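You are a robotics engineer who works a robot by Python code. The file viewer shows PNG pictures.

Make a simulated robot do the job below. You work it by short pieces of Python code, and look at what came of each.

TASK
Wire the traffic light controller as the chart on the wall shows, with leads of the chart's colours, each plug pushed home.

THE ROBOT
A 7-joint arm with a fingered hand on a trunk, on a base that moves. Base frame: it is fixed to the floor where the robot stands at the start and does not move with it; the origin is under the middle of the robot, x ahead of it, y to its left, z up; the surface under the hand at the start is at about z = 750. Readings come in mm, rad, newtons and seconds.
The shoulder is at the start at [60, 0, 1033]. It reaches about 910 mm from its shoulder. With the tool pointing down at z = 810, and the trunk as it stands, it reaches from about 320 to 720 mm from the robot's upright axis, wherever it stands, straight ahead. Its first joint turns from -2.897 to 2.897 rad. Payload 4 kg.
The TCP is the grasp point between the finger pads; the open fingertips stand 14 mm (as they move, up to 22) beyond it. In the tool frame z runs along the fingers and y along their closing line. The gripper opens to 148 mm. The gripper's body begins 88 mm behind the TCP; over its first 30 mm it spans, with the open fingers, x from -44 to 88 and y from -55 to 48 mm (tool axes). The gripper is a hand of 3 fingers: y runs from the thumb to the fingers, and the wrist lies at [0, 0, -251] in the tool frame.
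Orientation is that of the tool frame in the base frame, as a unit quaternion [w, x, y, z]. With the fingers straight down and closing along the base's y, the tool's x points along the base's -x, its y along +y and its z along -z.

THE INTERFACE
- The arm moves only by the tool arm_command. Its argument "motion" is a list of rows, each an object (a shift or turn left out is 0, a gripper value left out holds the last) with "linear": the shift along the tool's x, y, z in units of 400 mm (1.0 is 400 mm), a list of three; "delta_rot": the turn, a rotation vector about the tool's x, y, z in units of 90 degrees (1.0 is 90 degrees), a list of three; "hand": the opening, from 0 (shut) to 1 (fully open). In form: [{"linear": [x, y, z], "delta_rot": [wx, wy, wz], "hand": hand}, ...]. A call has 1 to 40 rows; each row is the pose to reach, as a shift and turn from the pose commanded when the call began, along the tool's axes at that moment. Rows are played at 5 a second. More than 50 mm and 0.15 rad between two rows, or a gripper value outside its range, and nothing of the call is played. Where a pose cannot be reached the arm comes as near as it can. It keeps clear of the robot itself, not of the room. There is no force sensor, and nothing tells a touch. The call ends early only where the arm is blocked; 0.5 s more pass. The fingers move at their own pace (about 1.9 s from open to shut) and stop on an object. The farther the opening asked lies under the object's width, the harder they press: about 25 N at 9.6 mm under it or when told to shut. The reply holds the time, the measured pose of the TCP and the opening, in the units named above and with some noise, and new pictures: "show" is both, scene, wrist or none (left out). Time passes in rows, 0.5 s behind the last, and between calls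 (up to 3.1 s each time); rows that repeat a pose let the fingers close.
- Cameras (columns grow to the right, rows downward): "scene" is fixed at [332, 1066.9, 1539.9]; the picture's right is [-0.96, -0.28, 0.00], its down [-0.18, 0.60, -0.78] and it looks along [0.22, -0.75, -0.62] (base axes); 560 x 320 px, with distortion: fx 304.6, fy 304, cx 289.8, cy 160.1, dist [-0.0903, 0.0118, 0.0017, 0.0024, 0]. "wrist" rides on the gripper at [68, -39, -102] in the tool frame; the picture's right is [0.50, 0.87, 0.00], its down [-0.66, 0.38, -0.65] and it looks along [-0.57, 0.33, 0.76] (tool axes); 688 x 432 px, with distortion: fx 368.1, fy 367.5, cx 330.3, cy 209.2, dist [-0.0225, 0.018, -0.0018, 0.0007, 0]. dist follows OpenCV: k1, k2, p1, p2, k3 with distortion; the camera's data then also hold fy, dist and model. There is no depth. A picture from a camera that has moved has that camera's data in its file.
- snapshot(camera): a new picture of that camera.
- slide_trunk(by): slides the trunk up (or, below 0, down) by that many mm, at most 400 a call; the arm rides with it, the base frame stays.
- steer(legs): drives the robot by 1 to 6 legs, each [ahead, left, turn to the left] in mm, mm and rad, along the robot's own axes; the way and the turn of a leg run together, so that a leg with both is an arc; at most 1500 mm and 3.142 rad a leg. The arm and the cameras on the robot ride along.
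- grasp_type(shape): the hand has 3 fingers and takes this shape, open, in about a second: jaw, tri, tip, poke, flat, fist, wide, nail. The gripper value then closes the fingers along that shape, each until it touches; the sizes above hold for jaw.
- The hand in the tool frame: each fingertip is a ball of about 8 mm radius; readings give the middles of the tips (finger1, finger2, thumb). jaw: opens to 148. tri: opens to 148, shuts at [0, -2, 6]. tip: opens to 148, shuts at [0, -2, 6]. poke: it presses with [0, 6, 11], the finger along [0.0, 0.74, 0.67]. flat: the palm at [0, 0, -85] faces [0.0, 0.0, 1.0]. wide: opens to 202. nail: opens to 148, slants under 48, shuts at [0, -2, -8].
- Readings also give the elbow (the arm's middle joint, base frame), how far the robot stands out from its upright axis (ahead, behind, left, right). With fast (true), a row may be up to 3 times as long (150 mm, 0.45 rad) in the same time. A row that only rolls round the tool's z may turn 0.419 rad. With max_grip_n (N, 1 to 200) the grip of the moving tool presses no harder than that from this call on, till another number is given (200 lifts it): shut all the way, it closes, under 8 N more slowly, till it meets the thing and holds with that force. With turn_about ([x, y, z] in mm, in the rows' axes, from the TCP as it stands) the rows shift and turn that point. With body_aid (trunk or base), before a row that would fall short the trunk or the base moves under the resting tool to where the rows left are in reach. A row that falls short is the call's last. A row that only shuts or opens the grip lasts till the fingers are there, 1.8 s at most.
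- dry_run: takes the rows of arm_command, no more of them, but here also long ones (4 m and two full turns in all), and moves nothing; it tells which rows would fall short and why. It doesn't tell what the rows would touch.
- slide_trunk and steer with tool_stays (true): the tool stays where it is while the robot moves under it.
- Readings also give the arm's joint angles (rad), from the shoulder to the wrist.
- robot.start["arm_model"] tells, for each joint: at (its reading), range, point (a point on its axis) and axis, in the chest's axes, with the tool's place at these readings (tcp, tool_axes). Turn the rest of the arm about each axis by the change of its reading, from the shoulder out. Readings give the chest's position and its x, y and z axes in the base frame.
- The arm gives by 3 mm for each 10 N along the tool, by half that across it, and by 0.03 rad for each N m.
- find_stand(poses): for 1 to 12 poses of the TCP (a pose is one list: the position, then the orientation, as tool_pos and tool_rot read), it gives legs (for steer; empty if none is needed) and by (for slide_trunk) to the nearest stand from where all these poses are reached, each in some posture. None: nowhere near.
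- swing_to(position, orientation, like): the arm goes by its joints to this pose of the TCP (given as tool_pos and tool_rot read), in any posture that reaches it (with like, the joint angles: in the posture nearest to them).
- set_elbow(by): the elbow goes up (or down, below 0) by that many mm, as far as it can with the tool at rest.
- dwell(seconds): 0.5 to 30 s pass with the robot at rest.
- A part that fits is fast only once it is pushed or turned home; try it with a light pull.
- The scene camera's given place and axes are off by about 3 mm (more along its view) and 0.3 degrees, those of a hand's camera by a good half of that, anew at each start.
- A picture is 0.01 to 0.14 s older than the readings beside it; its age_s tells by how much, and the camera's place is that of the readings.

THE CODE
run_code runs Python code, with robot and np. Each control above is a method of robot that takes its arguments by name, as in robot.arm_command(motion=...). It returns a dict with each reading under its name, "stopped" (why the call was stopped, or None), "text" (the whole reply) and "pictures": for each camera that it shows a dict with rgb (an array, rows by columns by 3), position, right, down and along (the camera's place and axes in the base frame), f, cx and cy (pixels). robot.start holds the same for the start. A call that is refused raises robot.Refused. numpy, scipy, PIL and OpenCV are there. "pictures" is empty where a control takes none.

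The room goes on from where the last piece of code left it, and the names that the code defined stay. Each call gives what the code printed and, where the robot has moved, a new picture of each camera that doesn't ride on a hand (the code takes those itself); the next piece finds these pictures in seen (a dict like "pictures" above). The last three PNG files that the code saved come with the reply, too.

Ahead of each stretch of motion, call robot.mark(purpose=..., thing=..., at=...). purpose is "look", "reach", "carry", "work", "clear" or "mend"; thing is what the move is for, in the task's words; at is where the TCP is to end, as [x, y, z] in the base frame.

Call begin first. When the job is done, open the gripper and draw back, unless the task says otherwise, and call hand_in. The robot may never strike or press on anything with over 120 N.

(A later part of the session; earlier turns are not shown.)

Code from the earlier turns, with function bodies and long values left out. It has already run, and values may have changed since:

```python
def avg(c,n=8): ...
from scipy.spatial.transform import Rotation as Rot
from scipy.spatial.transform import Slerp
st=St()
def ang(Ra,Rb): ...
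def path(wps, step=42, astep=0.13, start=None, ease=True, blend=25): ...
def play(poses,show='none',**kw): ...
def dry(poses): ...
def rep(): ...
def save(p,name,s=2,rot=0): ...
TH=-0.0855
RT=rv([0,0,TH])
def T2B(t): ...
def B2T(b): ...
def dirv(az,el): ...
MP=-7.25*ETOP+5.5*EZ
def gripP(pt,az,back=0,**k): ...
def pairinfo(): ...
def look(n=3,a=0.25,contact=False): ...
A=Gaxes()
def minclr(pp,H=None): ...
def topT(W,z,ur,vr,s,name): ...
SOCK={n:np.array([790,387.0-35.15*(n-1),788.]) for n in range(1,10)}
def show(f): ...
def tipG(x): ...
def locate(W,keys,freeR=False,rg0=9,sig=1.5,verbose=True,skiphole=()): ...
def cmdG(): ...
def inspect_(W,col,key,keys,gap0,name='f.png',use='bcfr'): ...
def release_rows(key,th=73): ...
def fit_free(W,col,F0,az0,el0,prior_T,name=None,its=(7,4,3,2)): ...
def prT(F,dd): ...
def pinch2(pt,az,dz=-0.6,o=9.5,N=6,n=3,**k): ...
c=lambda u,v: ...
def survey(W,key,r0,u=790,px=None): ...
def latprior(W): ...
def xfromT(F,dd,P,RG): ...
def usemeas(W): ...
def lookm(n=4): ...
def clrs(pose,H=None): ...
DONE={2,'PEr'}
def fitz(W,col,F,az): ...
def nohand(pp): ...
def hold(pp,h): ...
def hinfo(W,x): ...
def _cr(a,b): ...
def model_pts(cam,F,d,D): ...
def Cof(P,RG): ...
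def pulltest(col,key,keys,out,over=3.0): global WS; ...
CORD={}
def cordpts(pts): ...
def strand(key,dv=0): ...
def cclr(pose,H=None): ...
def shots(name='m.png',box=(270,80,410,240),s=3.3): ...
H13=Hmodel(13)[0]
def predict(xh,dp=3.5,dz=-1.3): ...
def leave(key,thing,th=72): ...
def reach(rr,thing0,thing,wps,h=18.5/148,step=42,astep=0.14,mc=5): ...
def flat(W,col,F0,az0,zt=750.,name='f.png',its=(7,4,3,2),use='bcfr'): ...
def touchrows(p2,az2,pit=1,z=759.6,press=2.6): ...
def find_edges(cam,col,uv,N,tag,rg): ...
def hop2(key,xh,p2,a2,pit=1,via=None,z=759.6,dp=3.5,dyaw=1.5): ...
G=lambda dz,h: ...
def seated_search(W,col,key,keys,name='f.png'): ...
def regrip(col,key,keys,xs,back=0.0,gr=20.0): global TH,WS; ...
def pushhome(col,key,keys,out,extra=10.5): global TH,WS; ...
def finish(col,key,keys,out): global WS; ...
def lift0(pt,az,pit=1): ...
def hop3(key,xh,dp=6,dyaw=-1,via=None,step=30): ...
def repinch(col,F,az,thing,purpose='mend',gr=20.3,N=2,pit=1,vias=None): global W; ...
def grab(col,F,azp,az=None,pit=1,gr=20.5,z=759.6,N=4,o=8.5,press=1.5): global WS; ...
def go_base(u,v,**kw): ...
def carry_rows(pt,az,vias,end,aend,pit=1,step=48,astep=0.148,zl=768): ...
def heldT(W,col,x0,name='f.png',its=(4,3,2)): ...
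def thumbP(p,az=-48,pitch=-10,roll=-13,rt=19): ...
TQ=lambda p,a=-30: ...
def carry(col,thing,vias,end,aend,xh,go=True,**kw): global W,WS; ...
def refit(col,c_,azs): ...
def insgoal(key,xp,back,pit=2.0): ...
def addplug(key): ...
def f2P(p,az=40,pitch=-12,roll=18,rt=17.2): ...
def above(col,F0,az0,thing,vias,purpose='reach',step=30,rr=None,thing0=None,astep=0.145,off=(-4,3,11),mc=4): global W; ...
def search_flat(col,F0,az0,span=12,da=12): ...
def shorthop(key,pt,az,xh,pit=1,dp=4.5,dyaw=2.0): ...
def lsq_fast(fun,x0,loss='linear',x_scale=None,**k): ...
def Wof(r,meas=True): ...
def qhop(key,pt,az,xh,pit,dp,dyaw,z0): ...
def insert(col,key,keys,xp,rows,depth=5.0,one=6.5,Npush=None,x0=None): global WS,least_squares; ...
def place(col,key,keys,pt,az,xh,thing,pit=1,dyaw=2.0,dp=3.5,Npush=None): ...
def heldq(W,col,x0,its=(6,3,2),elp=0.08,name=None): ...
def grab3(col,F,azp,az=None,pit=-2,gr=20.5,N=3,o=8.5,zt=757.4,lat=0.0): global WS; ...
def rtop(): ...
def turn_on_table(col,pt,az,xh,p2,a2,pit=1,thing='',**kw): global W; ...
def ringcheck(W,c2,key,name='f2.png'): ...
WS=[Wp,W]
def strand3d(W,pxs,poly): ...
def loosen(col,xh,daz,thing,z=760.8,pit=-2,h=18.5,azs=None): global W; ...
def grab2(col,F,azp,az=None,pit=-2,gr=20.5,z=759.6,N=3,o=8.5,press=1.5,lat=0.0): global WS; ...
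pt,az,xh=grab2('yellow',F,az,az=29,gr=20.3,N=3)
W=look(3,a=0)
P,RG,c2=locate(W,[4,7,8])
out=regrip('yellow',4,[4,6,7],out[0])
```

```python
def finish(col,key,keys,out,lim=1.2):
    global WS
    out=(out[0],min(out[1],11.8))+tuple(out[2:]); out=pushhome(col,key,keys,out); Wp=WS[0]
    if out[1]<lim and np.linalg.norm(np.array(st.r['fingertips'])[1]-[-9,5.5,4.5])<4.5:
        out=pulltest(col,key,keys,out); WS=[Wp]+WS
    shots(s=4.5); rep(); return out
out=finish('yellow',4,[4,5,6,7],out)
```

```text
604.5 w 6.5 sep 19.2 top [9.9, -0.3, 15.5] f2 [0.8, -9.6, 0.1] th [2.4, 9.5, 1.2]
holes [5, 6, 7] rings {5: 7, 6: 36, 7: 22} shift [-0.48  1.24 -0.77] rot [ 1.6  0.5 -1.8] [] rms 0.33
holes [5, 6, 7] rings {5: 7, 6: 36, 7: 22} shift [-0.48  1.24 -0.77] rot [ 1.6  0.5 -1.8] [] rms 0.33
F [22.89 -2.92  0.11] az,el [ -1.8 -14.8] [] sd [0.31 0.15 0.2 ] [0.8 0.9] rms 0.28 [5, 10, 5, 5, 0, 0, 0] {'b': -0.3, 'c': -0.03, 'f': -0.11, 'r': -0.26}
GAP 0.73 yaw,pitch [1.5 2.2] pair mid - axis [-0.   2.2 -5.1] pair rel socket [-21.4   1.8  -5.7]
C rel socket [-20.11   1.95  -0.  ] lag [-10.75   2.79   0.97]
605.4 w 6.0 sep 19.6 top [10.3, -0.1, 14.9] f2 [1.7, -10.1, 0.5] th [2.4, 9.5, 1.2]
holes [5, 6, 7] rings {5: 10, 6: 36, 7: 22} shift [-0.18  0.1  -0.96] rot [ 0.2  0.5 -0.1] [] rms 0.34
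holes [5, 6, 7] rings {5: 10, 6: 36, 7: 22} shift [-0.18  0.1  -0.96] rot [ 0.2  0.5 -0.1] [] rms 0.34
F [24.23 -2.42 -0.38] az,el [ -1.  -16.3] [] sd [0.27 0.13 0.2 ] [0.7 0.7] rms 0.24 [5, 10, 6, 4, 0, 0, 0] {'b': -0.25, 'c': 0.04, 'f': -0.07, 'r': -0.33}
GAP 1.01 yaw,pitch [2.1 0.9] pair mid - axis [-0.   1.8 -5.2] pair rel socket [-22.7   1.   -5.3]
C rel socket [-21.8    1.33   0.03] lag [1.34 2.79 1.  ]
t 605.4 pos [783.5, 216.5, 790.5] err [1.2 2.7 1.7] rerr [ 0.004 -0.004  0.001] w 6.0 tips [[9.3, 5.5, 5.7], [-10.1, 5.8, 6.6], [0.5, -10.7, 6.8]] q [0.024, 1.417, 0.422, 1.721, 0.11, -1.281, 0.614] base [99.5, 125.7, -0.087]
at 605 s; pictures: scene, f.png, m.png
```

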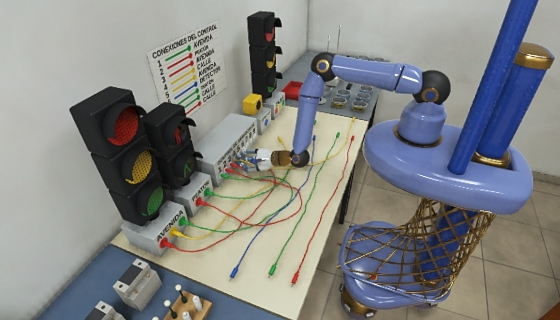

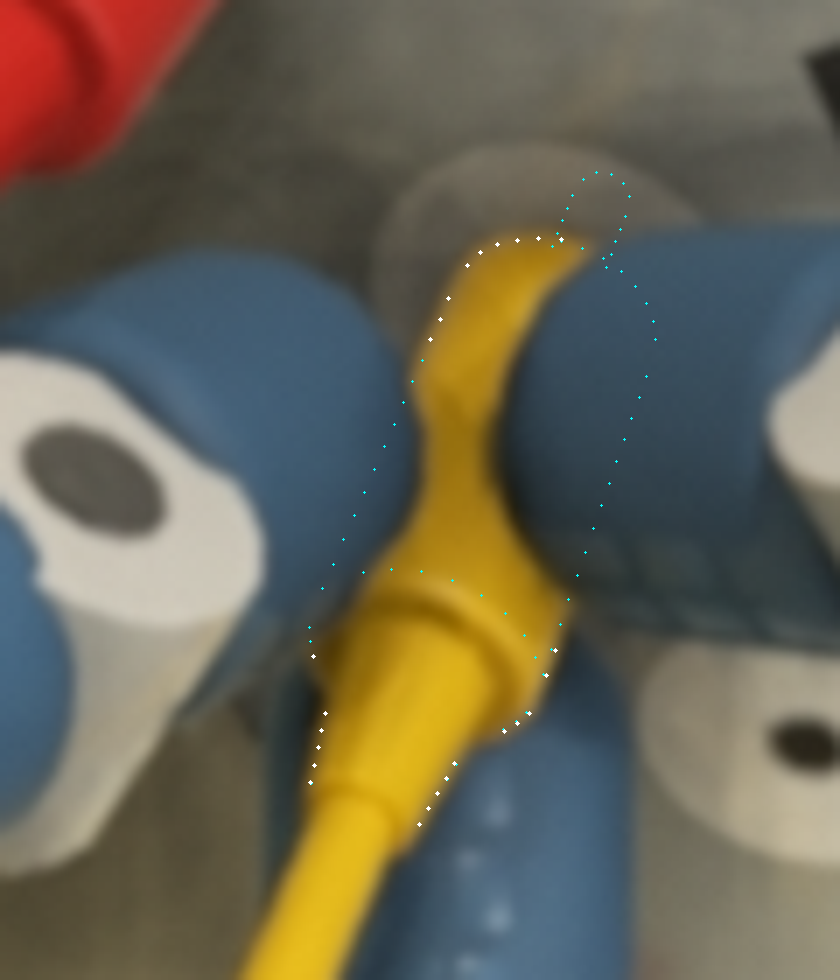

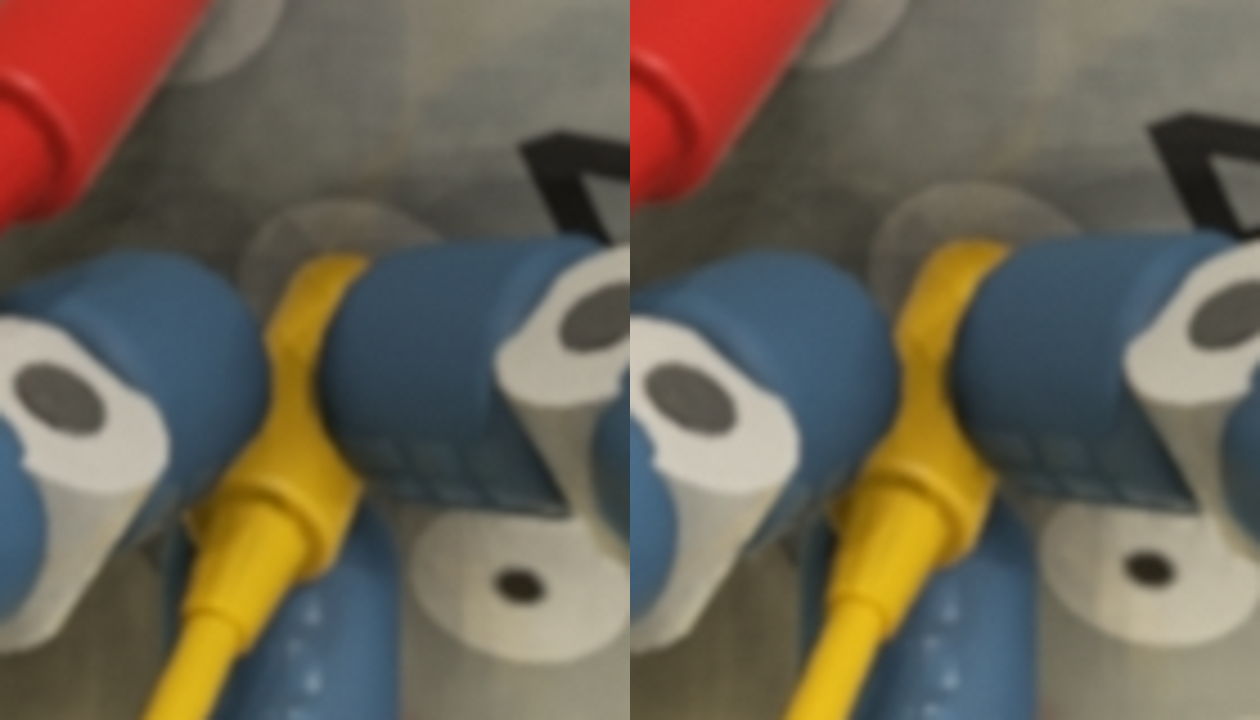

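```python
DONE.add(4); addplug(4); CORD[4]=cordpts([[752,281.5,788],[735,279,786],[715,268,779],[695,250,768],[670,230,758],[630,208,753]])
rr=release_rows(4,TH)
o=above('yellow',[704,42,756],-48,'yellow lead, free plug (for terminal 5)',[gripP([715,215,822],-10,pitch=1),gripP([680,95,795],-42)],rr=rr,thing0='yellow plug in terminal 4',step=40,off=(-8,8,17))
```

```text
8 clr 14.3 [] every row is in reach

t 609.5 pos [693.4, 8.8, 786.4] err [-0.7 -0.6  0.7] rerr [ 0.001  0.005 -0.001] w 17.2 tips [[15.0, 9.2, 5.7], [-15.1, 8.1, 5.4], [-0.4, -16.9, 6.0]] q [0.208, 1.278, 0.511, 1.81, 0.941, -1.309, 0.621] base [99.1, 125.7, -0.087]
[-0.7 -0.5  0.6]
start 24.8 [701.8  40.  756. ] -42
yellow F [702.   38.8 755.9] az -46.0 rms 0.41 [13, 10, 13, 4, 0, 0, 0]
at 609 s; pictures: scene, w.png, f.png
```

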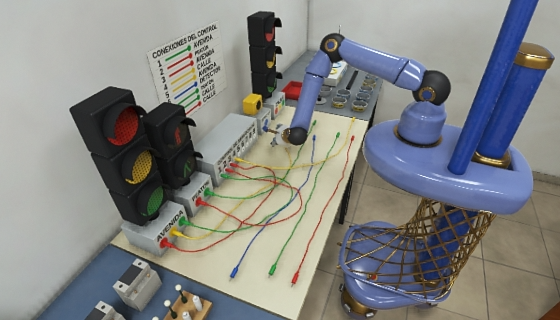

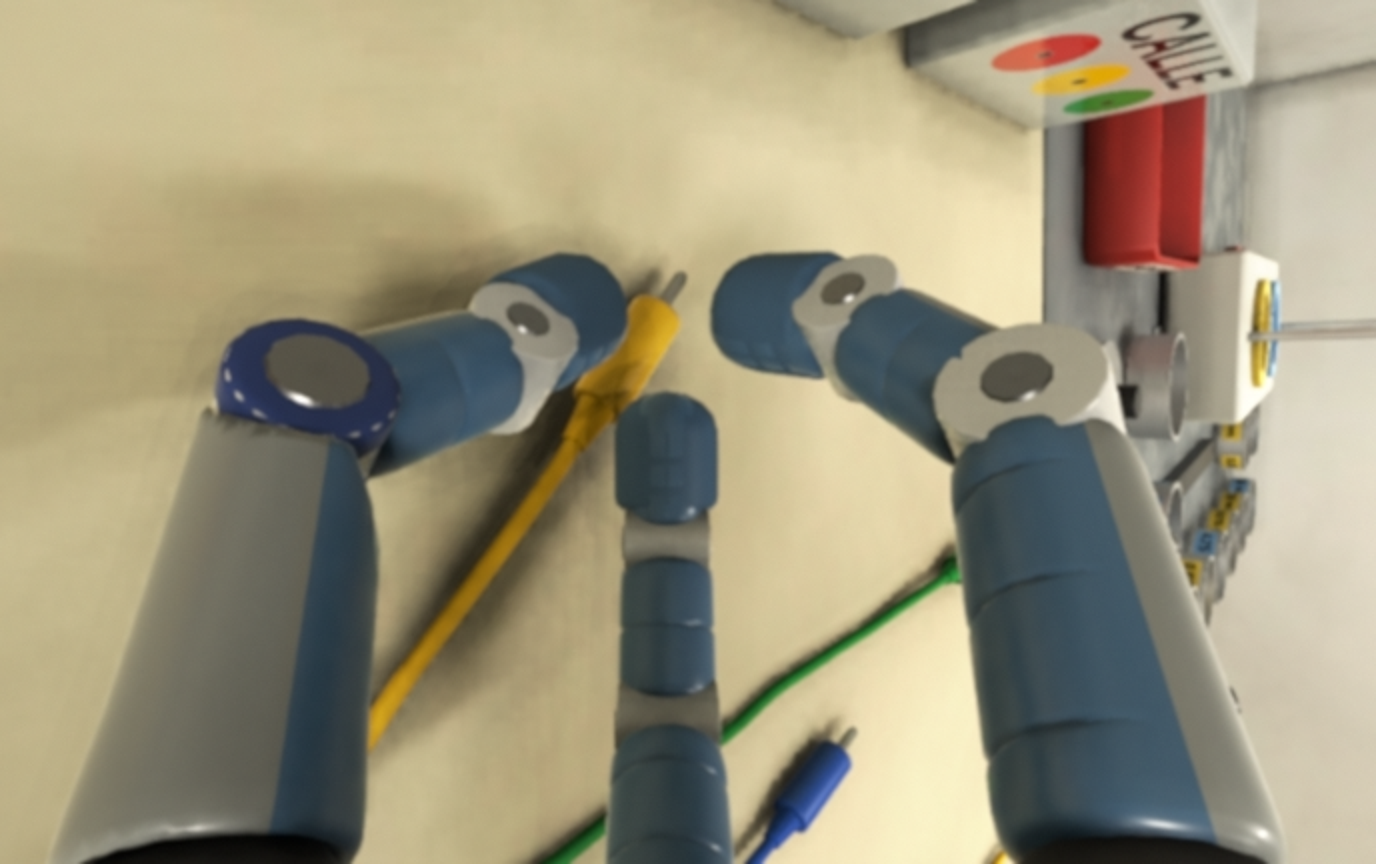

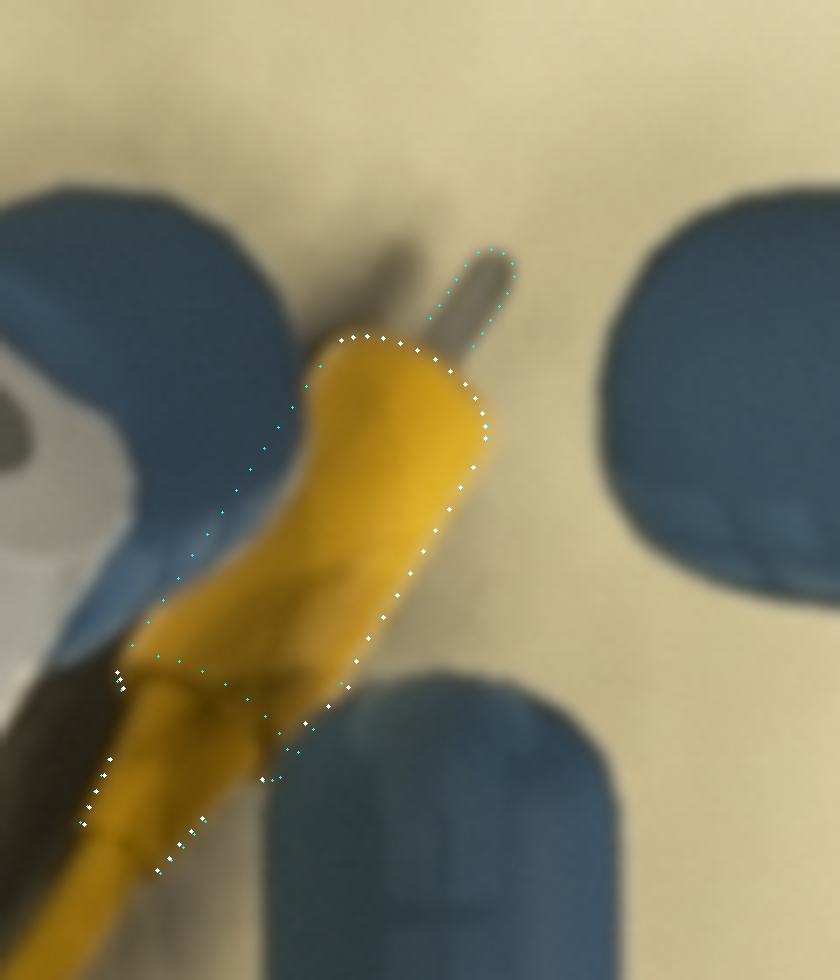

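```python
F,az,ok=o
def qhop(key,pt,az,xh,pit,dp,dyaw,z0):
    xp=predict(xh,dp=dp,dz=-0.8); xp[1]+=xp[0]*np.radians(dyaw); xp[3]+=np.radians(dyaw)
    goal=insgoal(key,xp,6.5,pit=1.0); P1=B2T(goal[0]+goal[1]@MP); P0=np.array([pt[0],pt[1],z0]); R0=gripP(P0,az,pitch=pit)[1]
    sl=Slerp([0,1],Rot.from_matrix(np.array([R0,goal[1]]))); rows=[]
    dist=np.linalg.norm((P1-P0)[:2]); turn=np.degrees(ang(R0,goal[1]))
    n=int(max(5 if dist<45 else 6 if dist<110 else 7 if dist<230 else 8 if dist<300 else 9, 5 if turn<40 else 6 if turn<55 else 7 if turn<75 else 8))
    ss=lambda t:np.clip(t,0,1)**2*(3-2*np.clip(t,0,1))
    for i in range(1,n+1):
        t=(i-0.55)/(n-1.1); fxy=ss(t); fz=max(0.09,ss(t*1.12+0.06)); fa=ss(t*1.04+0.02)
        R=sl(fa).as_matrix(); P=P0+(P1-P0)*[fxy,fxy,fz]; tip=P+RT.T@R@A@tipG(xh)
        if tip[0]>784.0: P[0]-=tip[0]-784.0
        rows.append((T2B(P)-R@MP,R,None))
    print(len(rows),'clr',minclr(rows,H13),'turn',round(float(turn),1),'dist',round(dist),[cclr(q,H13) for q in rows],dry(rows)[:22])
    return rows,xp,goal
def grab(col,F,azp,az=None,pit=-2,gr=20.3,z=759.6,N=2.7,o=8.5,press=1.5):
    global WS,W
    az=azp if az is None else az
    d=dirv(np.radians(azp),0); pt=np.array(F,float)-gr*d; pt[2]=z; G=lambda dz,b=0:gripP(pt+[0,0,dz]-b*d,az,pitch=pit)
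    rows=path([G(11,1.5),G(5,0.3)],step=14,astep=0.12,ease=False,blend=3) if cmdG()[0][2]>z+14 else path([G(5,0.3)],step=12,astep=0.12,ease=False)
    play(nohand(rows+[G(1.8),G(0.7)])); print('down',st.r['time_s'],pairinfo())
    r=play([G(0.1)+(o/148,),G(-0.7)+(o/148,),G(-press)+(o/148,),G(-press)+(o/148,)],max_grip_n=N,show='wrist'); W=Wof(r); WS=[W]; print('shut',r['time_s'],pairinfo(),W['res'].round(1),rtop())
    da=np.radians(azp-az); x0=np.array([gr,-1.5+gr*da,-2.6-gr*np.radians(pit),da,-np.radians(pit)])
    xh,ok=heldq(W,col,x0,name='f.png',elp=0.025,its=(6,3,2)); hinfo(W,xh); save(W,'w.png',2); return pt,xh,ok
pt,xh,ok=grab('yellow',F,az); PYAW=3
_=qhop(5,pt,az,xh,-2,2.5,3,cmdG()[0][2])
```

```text
down 610.7 w 17.2 sep 29.0 top [14.1, -0.5, 20.5] f2 [-1.1, -14.6, -1.4] th [-0.5, 14.4, -1.6]
shut 611.8 w 13.4 sep 23.5 top [8.7, 0.8, 15.6] f2 [1.2, -11.7, 1.5] th [-0.1, 11.7, 1.2] [-0.1  0.2  1.5] [10.6 12.9 13.3]
F [20.1   0.38 -1.41] az,el [3.5 2. ] [] sd [0.34 0.26 0.37] [0.8 1.2] rms 0.29 [9, 6, 7, 3, 0, 0, 0] {'b': -0.26, 'c': -0.16, 'f': 0.02, 'r': 0.12}
   axis at pair [ 0.6 -0.8 -2.1] h 3.4
7 clr 10.1 turn 42.6 dist 202 [{}, {}, {}, {}, {}, {4: (5.1, 'th')}, {4: (3.4, 'th')}] every row is in reach
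at 612 s; pictures: scene, f.png, w.png
```

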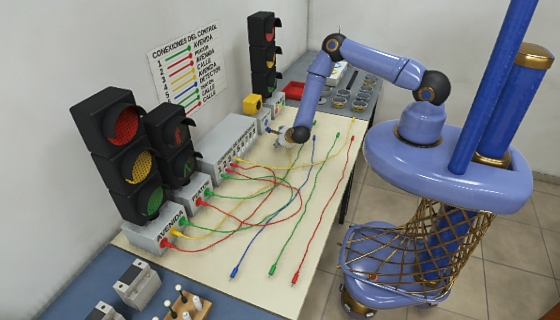

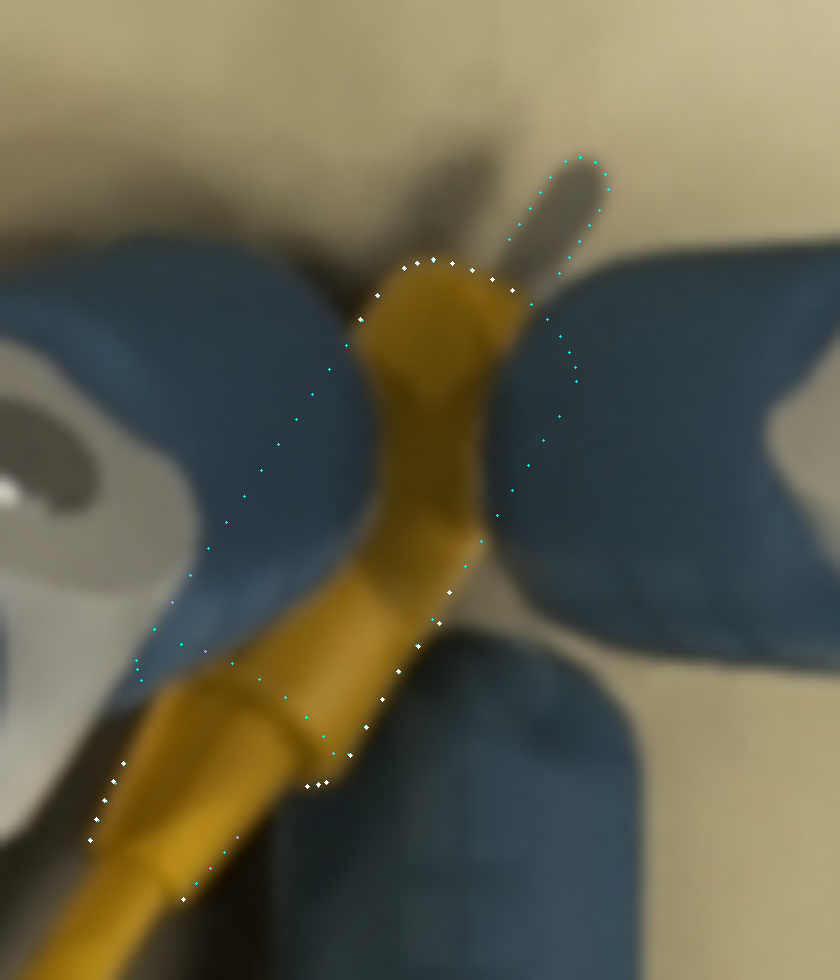

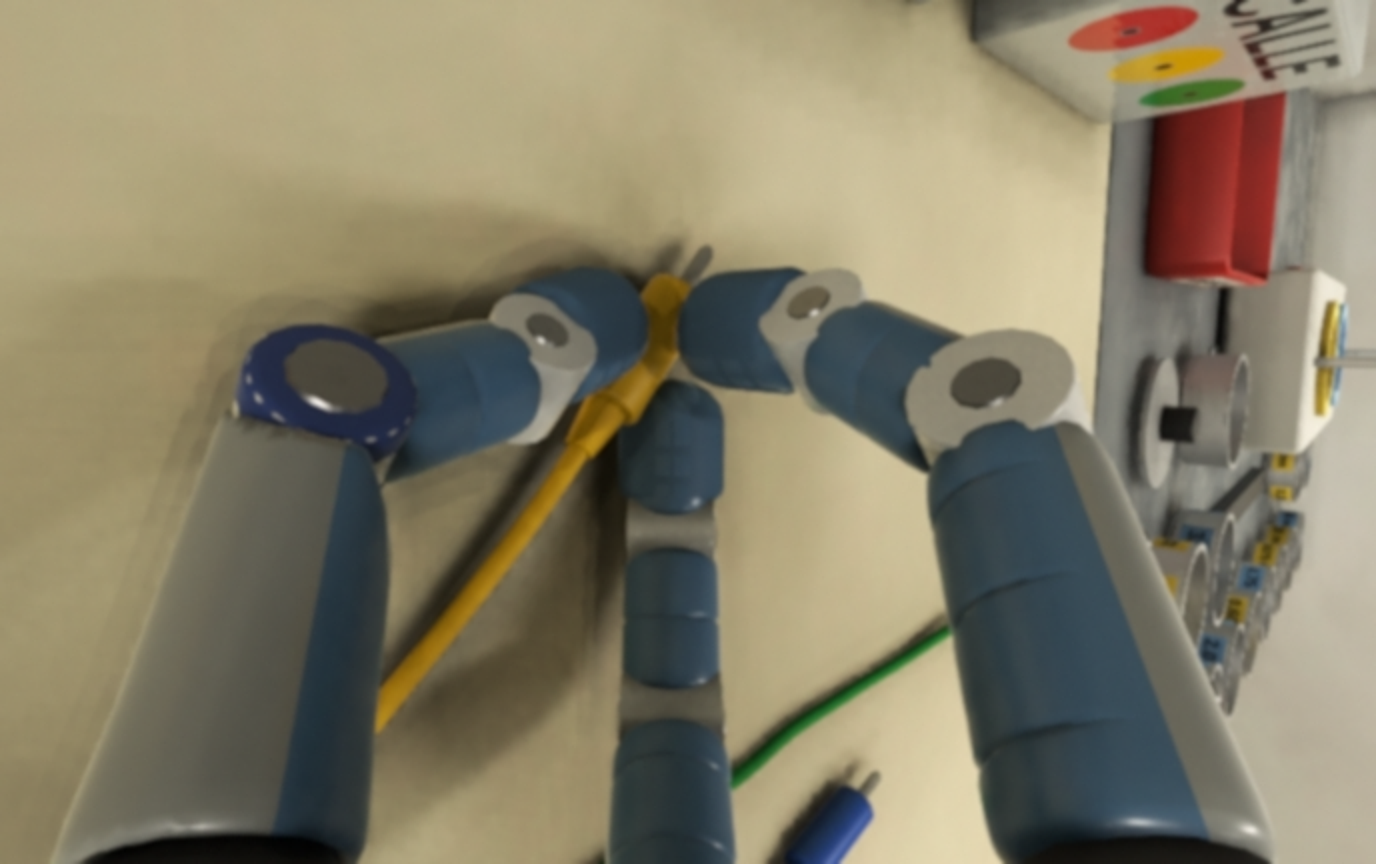

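```python
PYAW=5
out=place('yellow',5,[5],pt,az,xh,'yellow lead, plug to terminal 5',pit=-2,dyaw=3,dp=2.5)
```

```text
7 clr 11.7 turn 44.6 dist 201 [{}, {}, {}, {}, {}, {4: (6.0, 'th')}, {4: (4.4, 'th')}] every row is in reach

613.5 w 13.4 sep 23.5 top [8.7, 0.8, 15.6] f2 [-0.2, -11.8, 1.1] th [-0.1, 11.7, 1.2]
F [21.76 -0.56 -4.01] az,el [3.2 2.8] [] sd [0.3  0.25 0.38] [0.9 1.5] rms 0.3 [9, 9, 8, 3, 0, 0, 0] {'b': -0.01, 'c': 0.35, 'f': 0.01, 'r': -0.46}
   axis at pair [-0.1 -1.8 -5.1] h 6.2
holes [5] rings {5: 27} shift [ 0.15 -0.28 -1.24] rot [0.4 0.1 0.2] [] rms 0.42
tip rel socket [-3.38 -0.04 -3.28] plug yaw,pitch [ 1.6 -0.7]
drift [-0.  -0.9]
614.8 w 13.4 sep 23.5 top [8.7, 0.8, 15.6] f2 [-0.2, -11.8, 1.1] th [-0.1, 11.7, 1.2]
start 26.0 (11.5, 0, 6)
holes [] rings {5: 22} shift [ 0.06  0.1  -0.86] rot [0.7 0.2 0.1] [] rms 0.29
F [21.32  0.26 -5.38] az,el [6.1 1.7] [] sd [0.49 0.24 0.32] [1.3 1.8] rms 0.36 [9, 10, 9, 3, 0, 0, 0] {'b': -0.06, 'c': 0.28, 'f': -0.03, 'r': -0.83}
GAP 11.30 yaw,pitch [ 4.4 -1.9] pair mid - axis [-0.   2.   7.1] pair rel socket [-32.3  -0.6   8.3]
lag [-0.4   1.16  0.45]
at 615 s; pictures: scene, m.png, w.png, f.png
```

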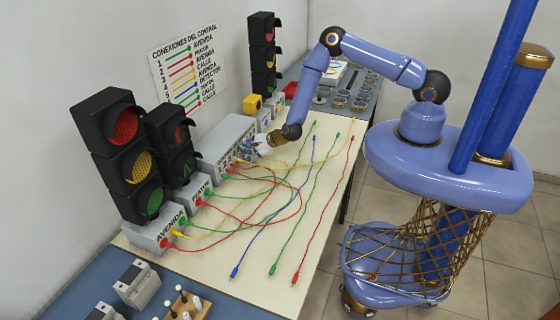

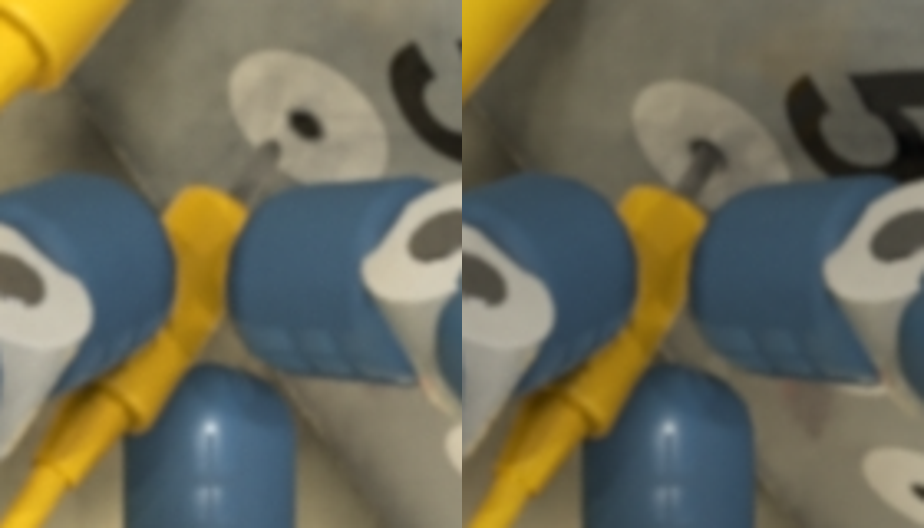

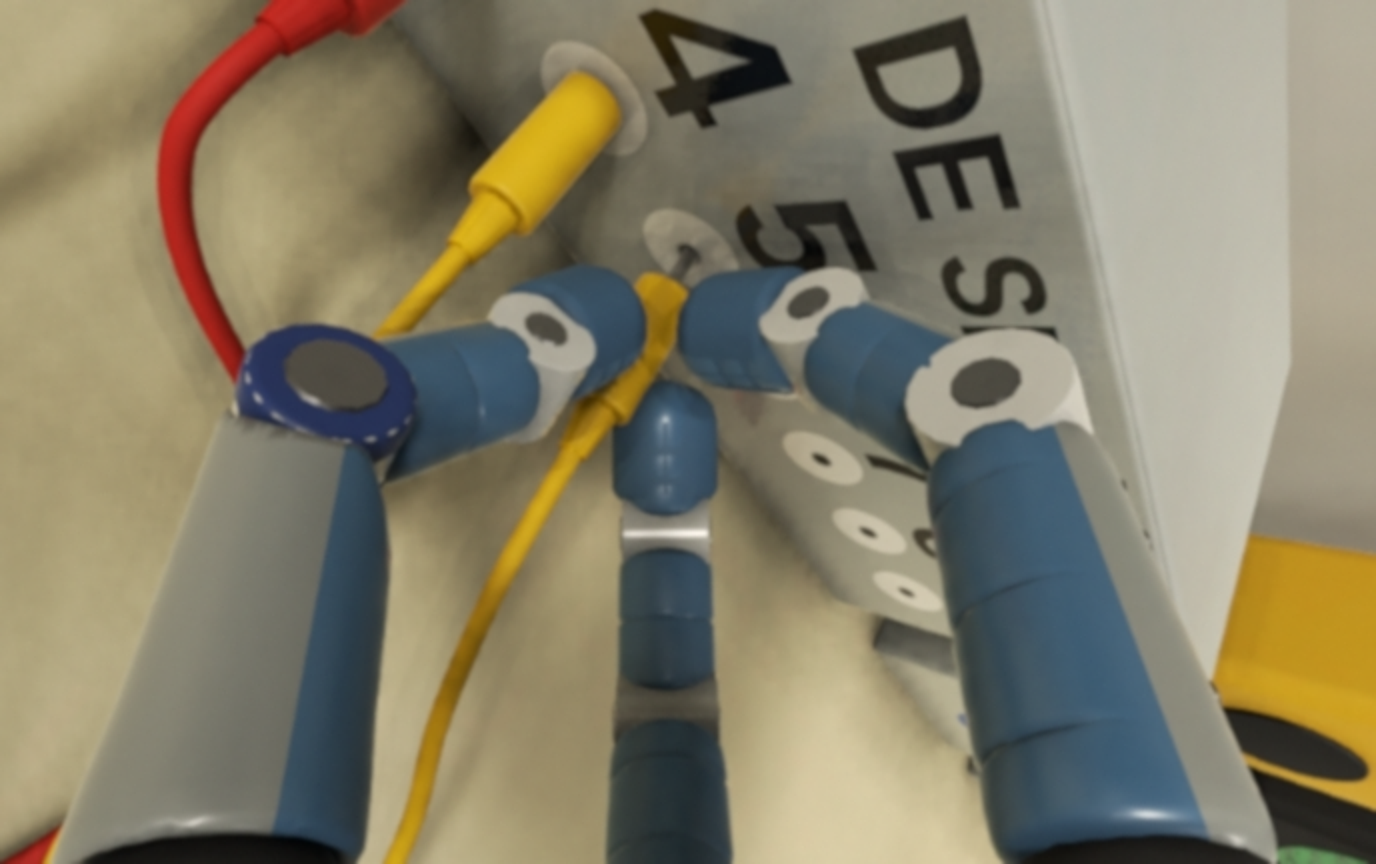

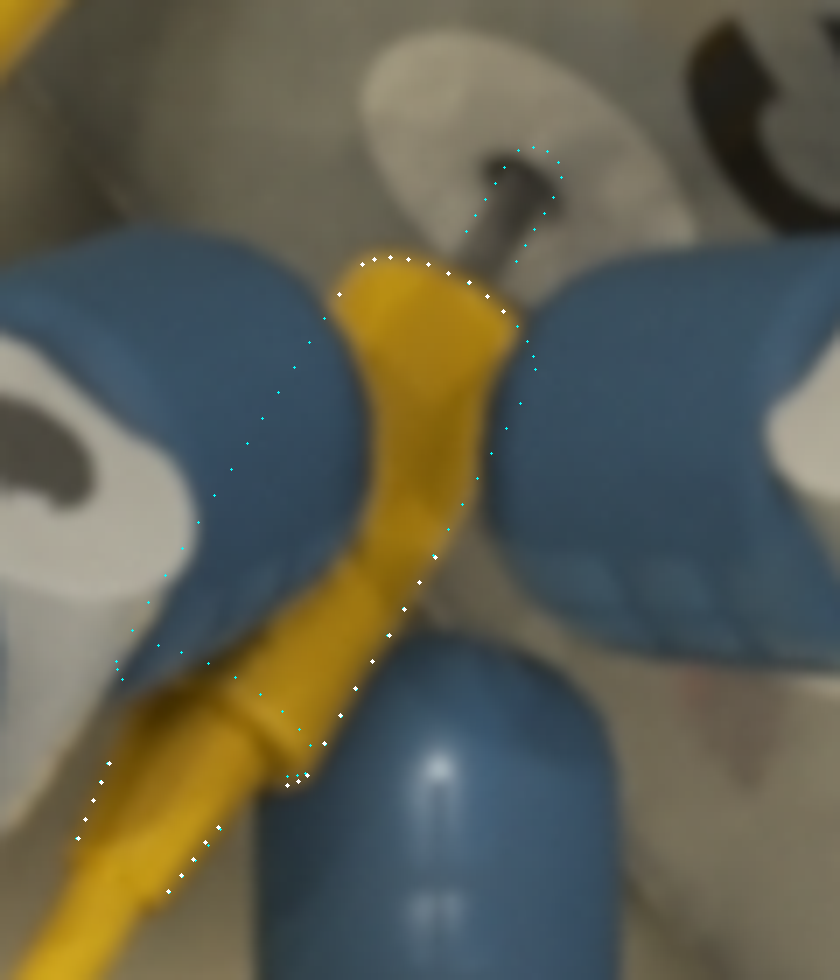

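```python
YB=3
robot.mark(purpose='work',thing='yellow plug in terminal 5: push home',at=T2B(SOCK[5]-[20,0,0]).round(0).tolist())
out=regrip('yellow',5,[5,7,8],out[0]); shots(); save(WS[-1],'w.png',2)
```

```text
615.9 w 22.3 sep 32.3 top [14.3, 1.1, 21.3] f2 [-0.6, -15.9, -1.6] th [-1.1, 16.5, -2.0]
holes [7, 8] rings {5: 23, 7: 36, 8: 36} shift [-0.21  0.72 -1.05] rot [-0.5 -1.1  1.3] [] rms 0.4
F [20.85 -0.27 -7.01] az,el [ 9.9 10.2] [] sd [0.27 0.22 0.31] [1.2 1.7] rms 0.23 [19, 10, 0, 2, 0, 0, 0] {'b': -0.01, 'c': 0.07, 'r': -0.08}
GAP 10.98 yaw,pitch [8.2 6.8] pair mid - axis [0.  4.4 9.2] pair rel socket [-32.3  -0.5   5.3]
off [0.49 0.95 0.28]
618.7 w 7.5 sep 18.1 top [12.1, -1.3, 17.6] f2 [0.8, -9.7, 2.7] th [1.3, 8.3, 1.1]
holes [7, 8] rings {5: 19, 7: 36, 8: 24} shift [-0.46  0.02 -1.59] rot [ 0.3  1.1 -0.1] [] rms 0.26
F [24.11 -0.39  1.31] az,el [  3.1 -15.7] [] sd [0.6  0.29 0.49] [1.4 1.3] rms 0.32 [7, 10, 9, 4, 0, 0, 0] {'b': -0.12, 'c': 0.03, 'f': -0.04, 'r': -0.68}
GAP 12.04 yaw,pitch [11.   7.1] pair mid - axis [ 0.   1.  -5.9] pair rel socket [-33.2  -5.5  -9.9]
C rel socket [-31.71  -4.56  -5.08] lag [-0.91  0.47 -0.04]
at 619 s; pictures: scene, f.png, m.png, w.png
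```

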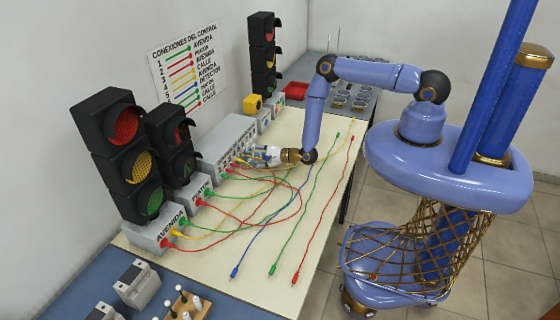

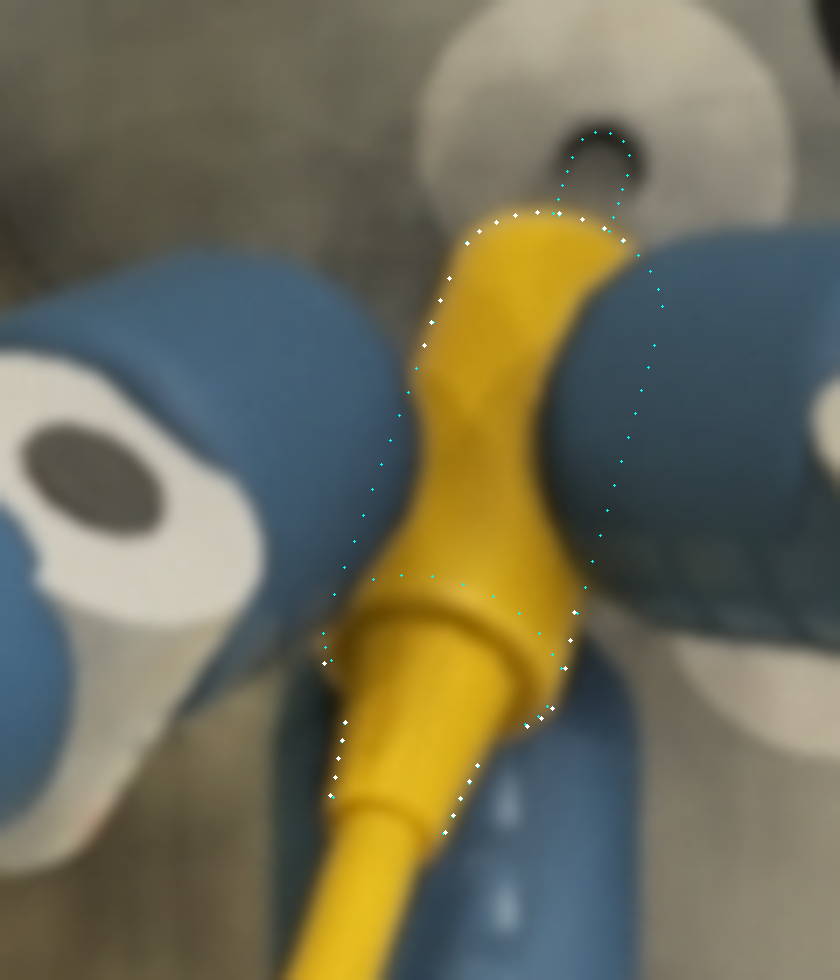

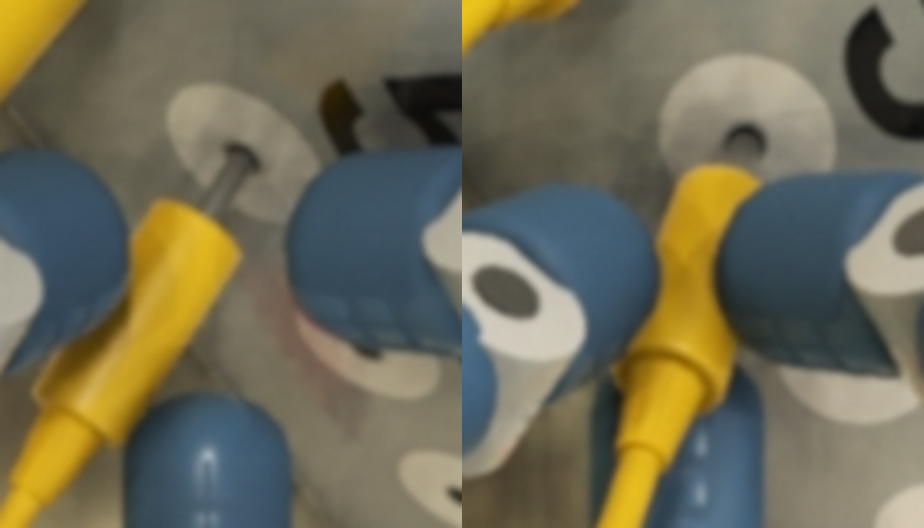

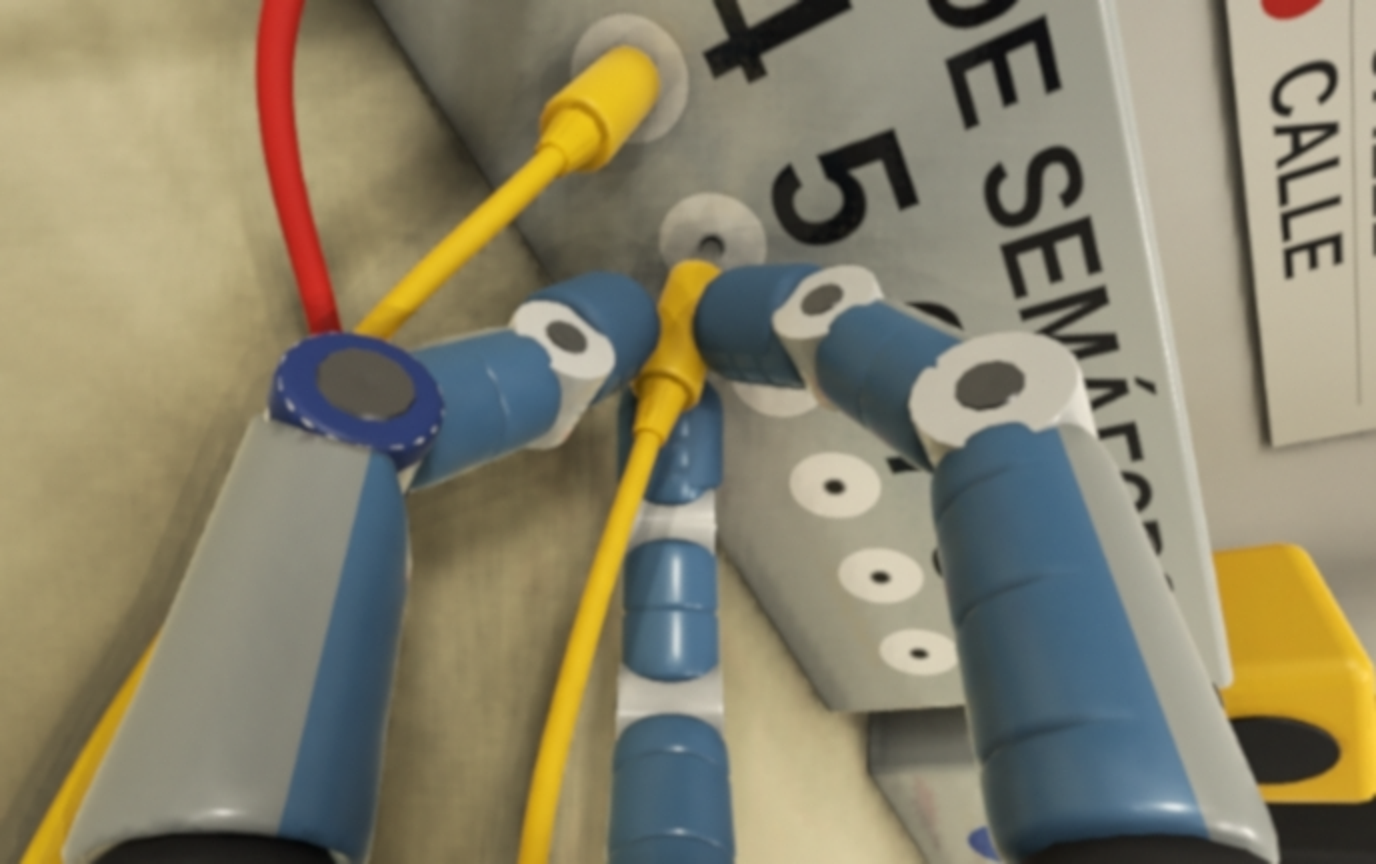

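```python
out=finish('yellow',5,[5,6,7,8],out)
```

```text
620.2 w 8.2 sep 17.0 top [10.7, -2.8, 17.0] f2 [0.2, -8.7, 1.9] th [1.3, 8.3, 1.1]
holes [6, 7, 8] rings {7: 36, 8: 24} shift [-0.22  0.24 -0.79] rot [ 2.  -0.1 -1.3] [] rms 0.36
holes [6, 7, 8] rings {7: 36, 8: 24} shift [-0.22  0.24 -0.79] rot [ 2.  -0.1 -1.3] [] rms 0.36
F [22.35 -2.05  1.04] az,el [ -0.9 -16.8] [] sd [0.26 0.14 0.25] [0.7 0.7] rms 0.26 [6, 10, 8, 4, 0, 0, 0] {'b': -0.25, 'c': 0.05, 'f': -0.04, 'r': -0.39}
GAP 0.37 yaw,pitch [2.3 0.4] pair mid - axis [ 0.   1.5 -6.1] pair rel socket [-21.2   0.7  -5.7]
C rel socket [-18.93   1.01  -0.5 ] lag [-10.42   2.64   0.65]
621.1 w 7.3 sep 17.2 top [11.2, -1.8, 16.4] f2 [0.5, -8.8, 2.6] th [1.3, 8.3, 1.1]
holes [6, 7, 8] rings {6: 10, 7: 36, 8: 24} shift [-0.01  0.38 -0.53] rot [ 1.  -0.2 -0.8] [] rms 0.32
holes [6, 7, 8] rings {6: 10, 7: 36, 8: 24} shift [-0.01  0.38 -0.53] rot [ 1.  -0.2 -0.8] [] rms 0.32
F [23.74 -1.53  0.9 ] az,el [ -0.7 -17.4] [] sd [0.28 0.15 0.26] [0.8 0.7] rms 0.22 [6, 10, 9, 3, 0, 0, 0] {'b': -0.17, 'c': 0.05, 'f': -0.02, 'r': -0.43}
GAP 0.65 yaw,pitch [ 2.3 -0.1] pair mid - axis [ 0.   1.  -6.2] pair rel socket [-22.7   0.1  -5.6]
C rel socket [-20.53   0.43  -0.81] lag [1.42 2.47 0.13]
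t 621.1 pos [781.1, 180.5, 789.4] err [0.7 2.4 0.6] rerr [-0.002 -0.005  0.002] w 7.3 tips [[10.0, 7.9, 5.6], [-8.6, 5.2, 4.5], [-0.7, -10.0, 6.0]] q [0.15, 1.435, 0.456, 1.751, 0.005, -1.278, 0.574] base [98.8, 127.7, -0.089]
at 621 s; pictures: scene, f.png, m.png
```

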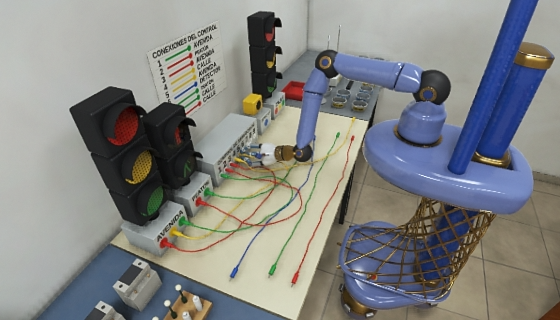

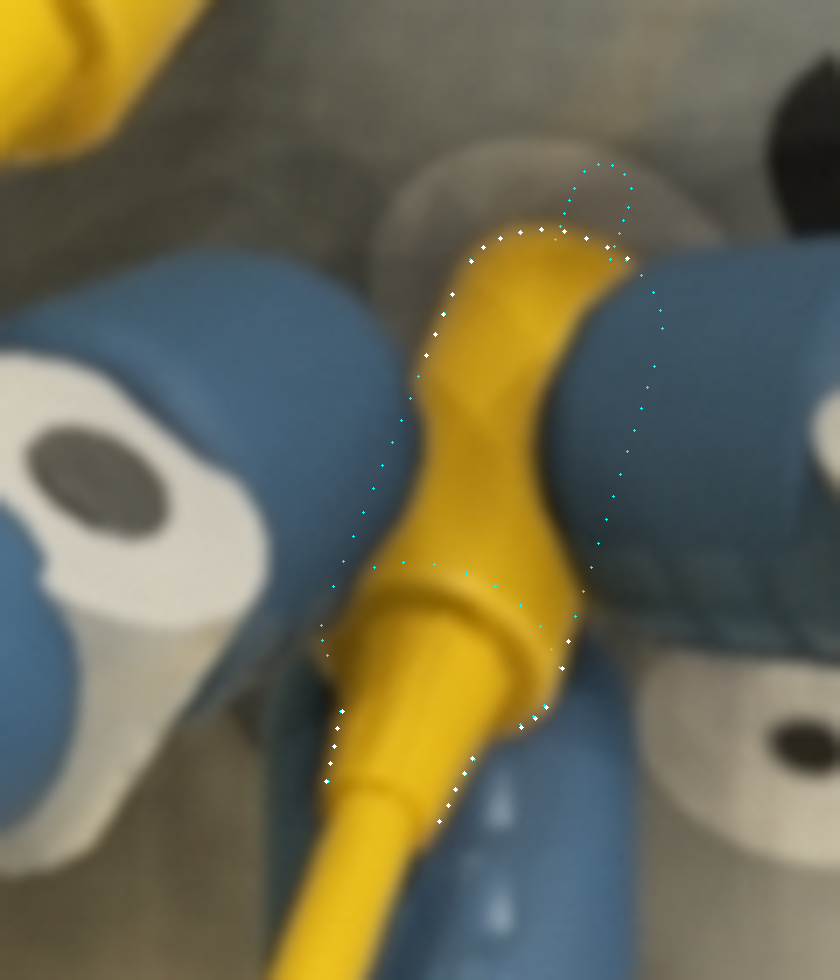

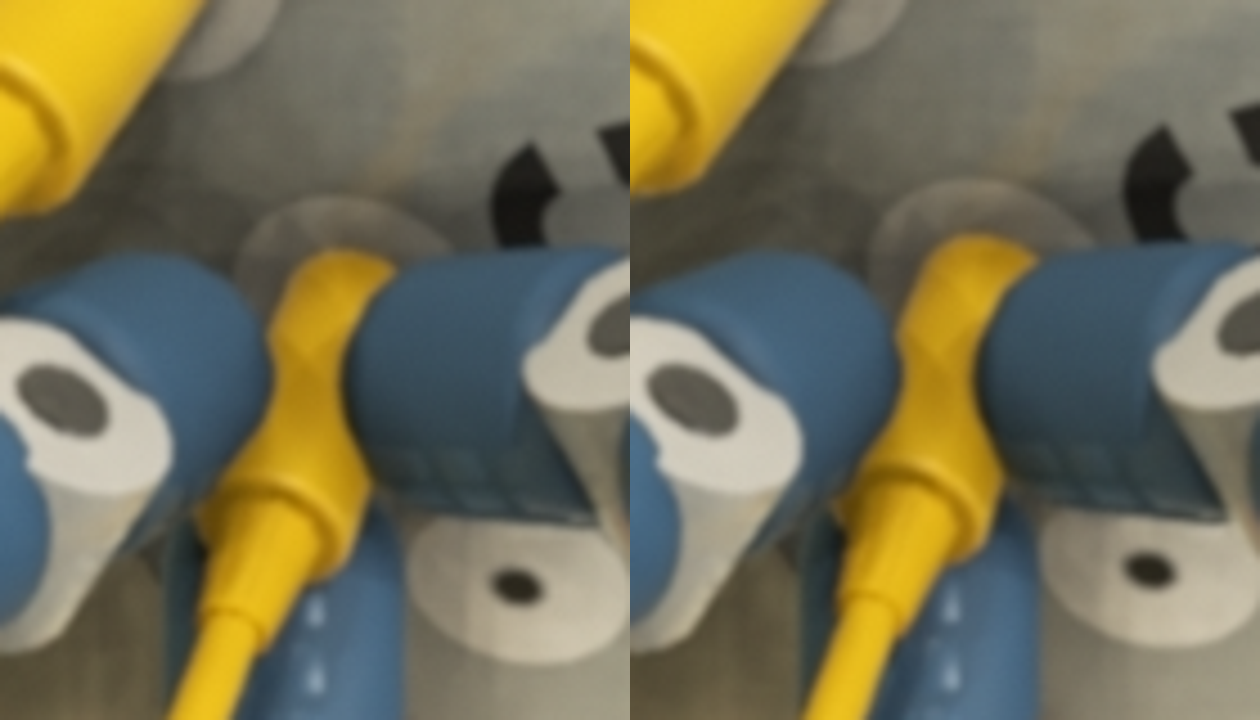

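```python
DONE.add(5); addplug(5); CORD[5]=cordpts([[752,246.4,788],[735,243,786],[715,235,779],[695,224,768],[670,213,758],[630,203,753]])
rr=release_rows(5,TH)
pp=hold(path([gripP([700,265,845],10,pitch=2),gripP([590,560,825],60),gripP([555,700,775],90)],start=rr[-1][:2],step=45,astep=0.145,blend=12),18.5/148)
vias=[(585,712,771,66),(620,650,776,32),(636,520,780,-6),(636,380,781,-36),(638,240,780,-54),(655,130,772,-62)]
pt_=np.array([560,707,759.6]); r0=lift0(pt_,90,-2); rows=path([gripP(v[:3],v[3],pitch=-2) for v in vias]+[gripP([678,62,763],-65,pitch=-2)],start=r0[-1],step=62,astep=0.3,blend=20,ease=False)
print(len(rows),minclr(rows,H13),[(i,cclr(q,H13)) for i,q in enumerate(rows) if cclr(q,H13)]); print(dry(rr[-1:]+pp+r0+rows))
o=above('blue',[559,725,756],90,'blue lead, plug for terminal 6',[gripP([700,265,845],10,pitch=2),gripP([590,560,825],60)],rr=rr,thing0='yellow plug in terminal 5',step=45,off=(-8,8,16))
S=avg('scene',6); topT(S,755,(330,830),(-290,790),1.3,'t.png')
```

```text
14 55.9 []
every row is in reach
fingertips at the last pose, as now bent (base frame): [[683.0, -8.0, 779.0], [673.0, 0.0, 765.0], [690.0, 5.0, 764.0]]
14 clr 24.5 [] every row is in reach

t 626.2 pos [610.2, 646.7, 783.9] err [ 1.7 -0.  -0.8] rerr [-0.008  0.001 -0.001] w 18.9 tips [[14.1, 9.8, 5.8], [-15.2, 8.5, 5.6], [0.8, -17.1, 5.6]] q [-0.141, 1.735, 1.129, 1.23, -0.731, 0.183, 0.11] base [98.4, 127.7, -0.089]
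[ 1.1  0.  -0.1]
start 21.5 [559. 721. 756.] 90
blue F [558.9 722.7 756. ] az 91.8 rms 0.28 [14, 10, 8, 2, 0, 0, 0]
at 626 s; pictures: scene, w.png, f.png, t.png
```

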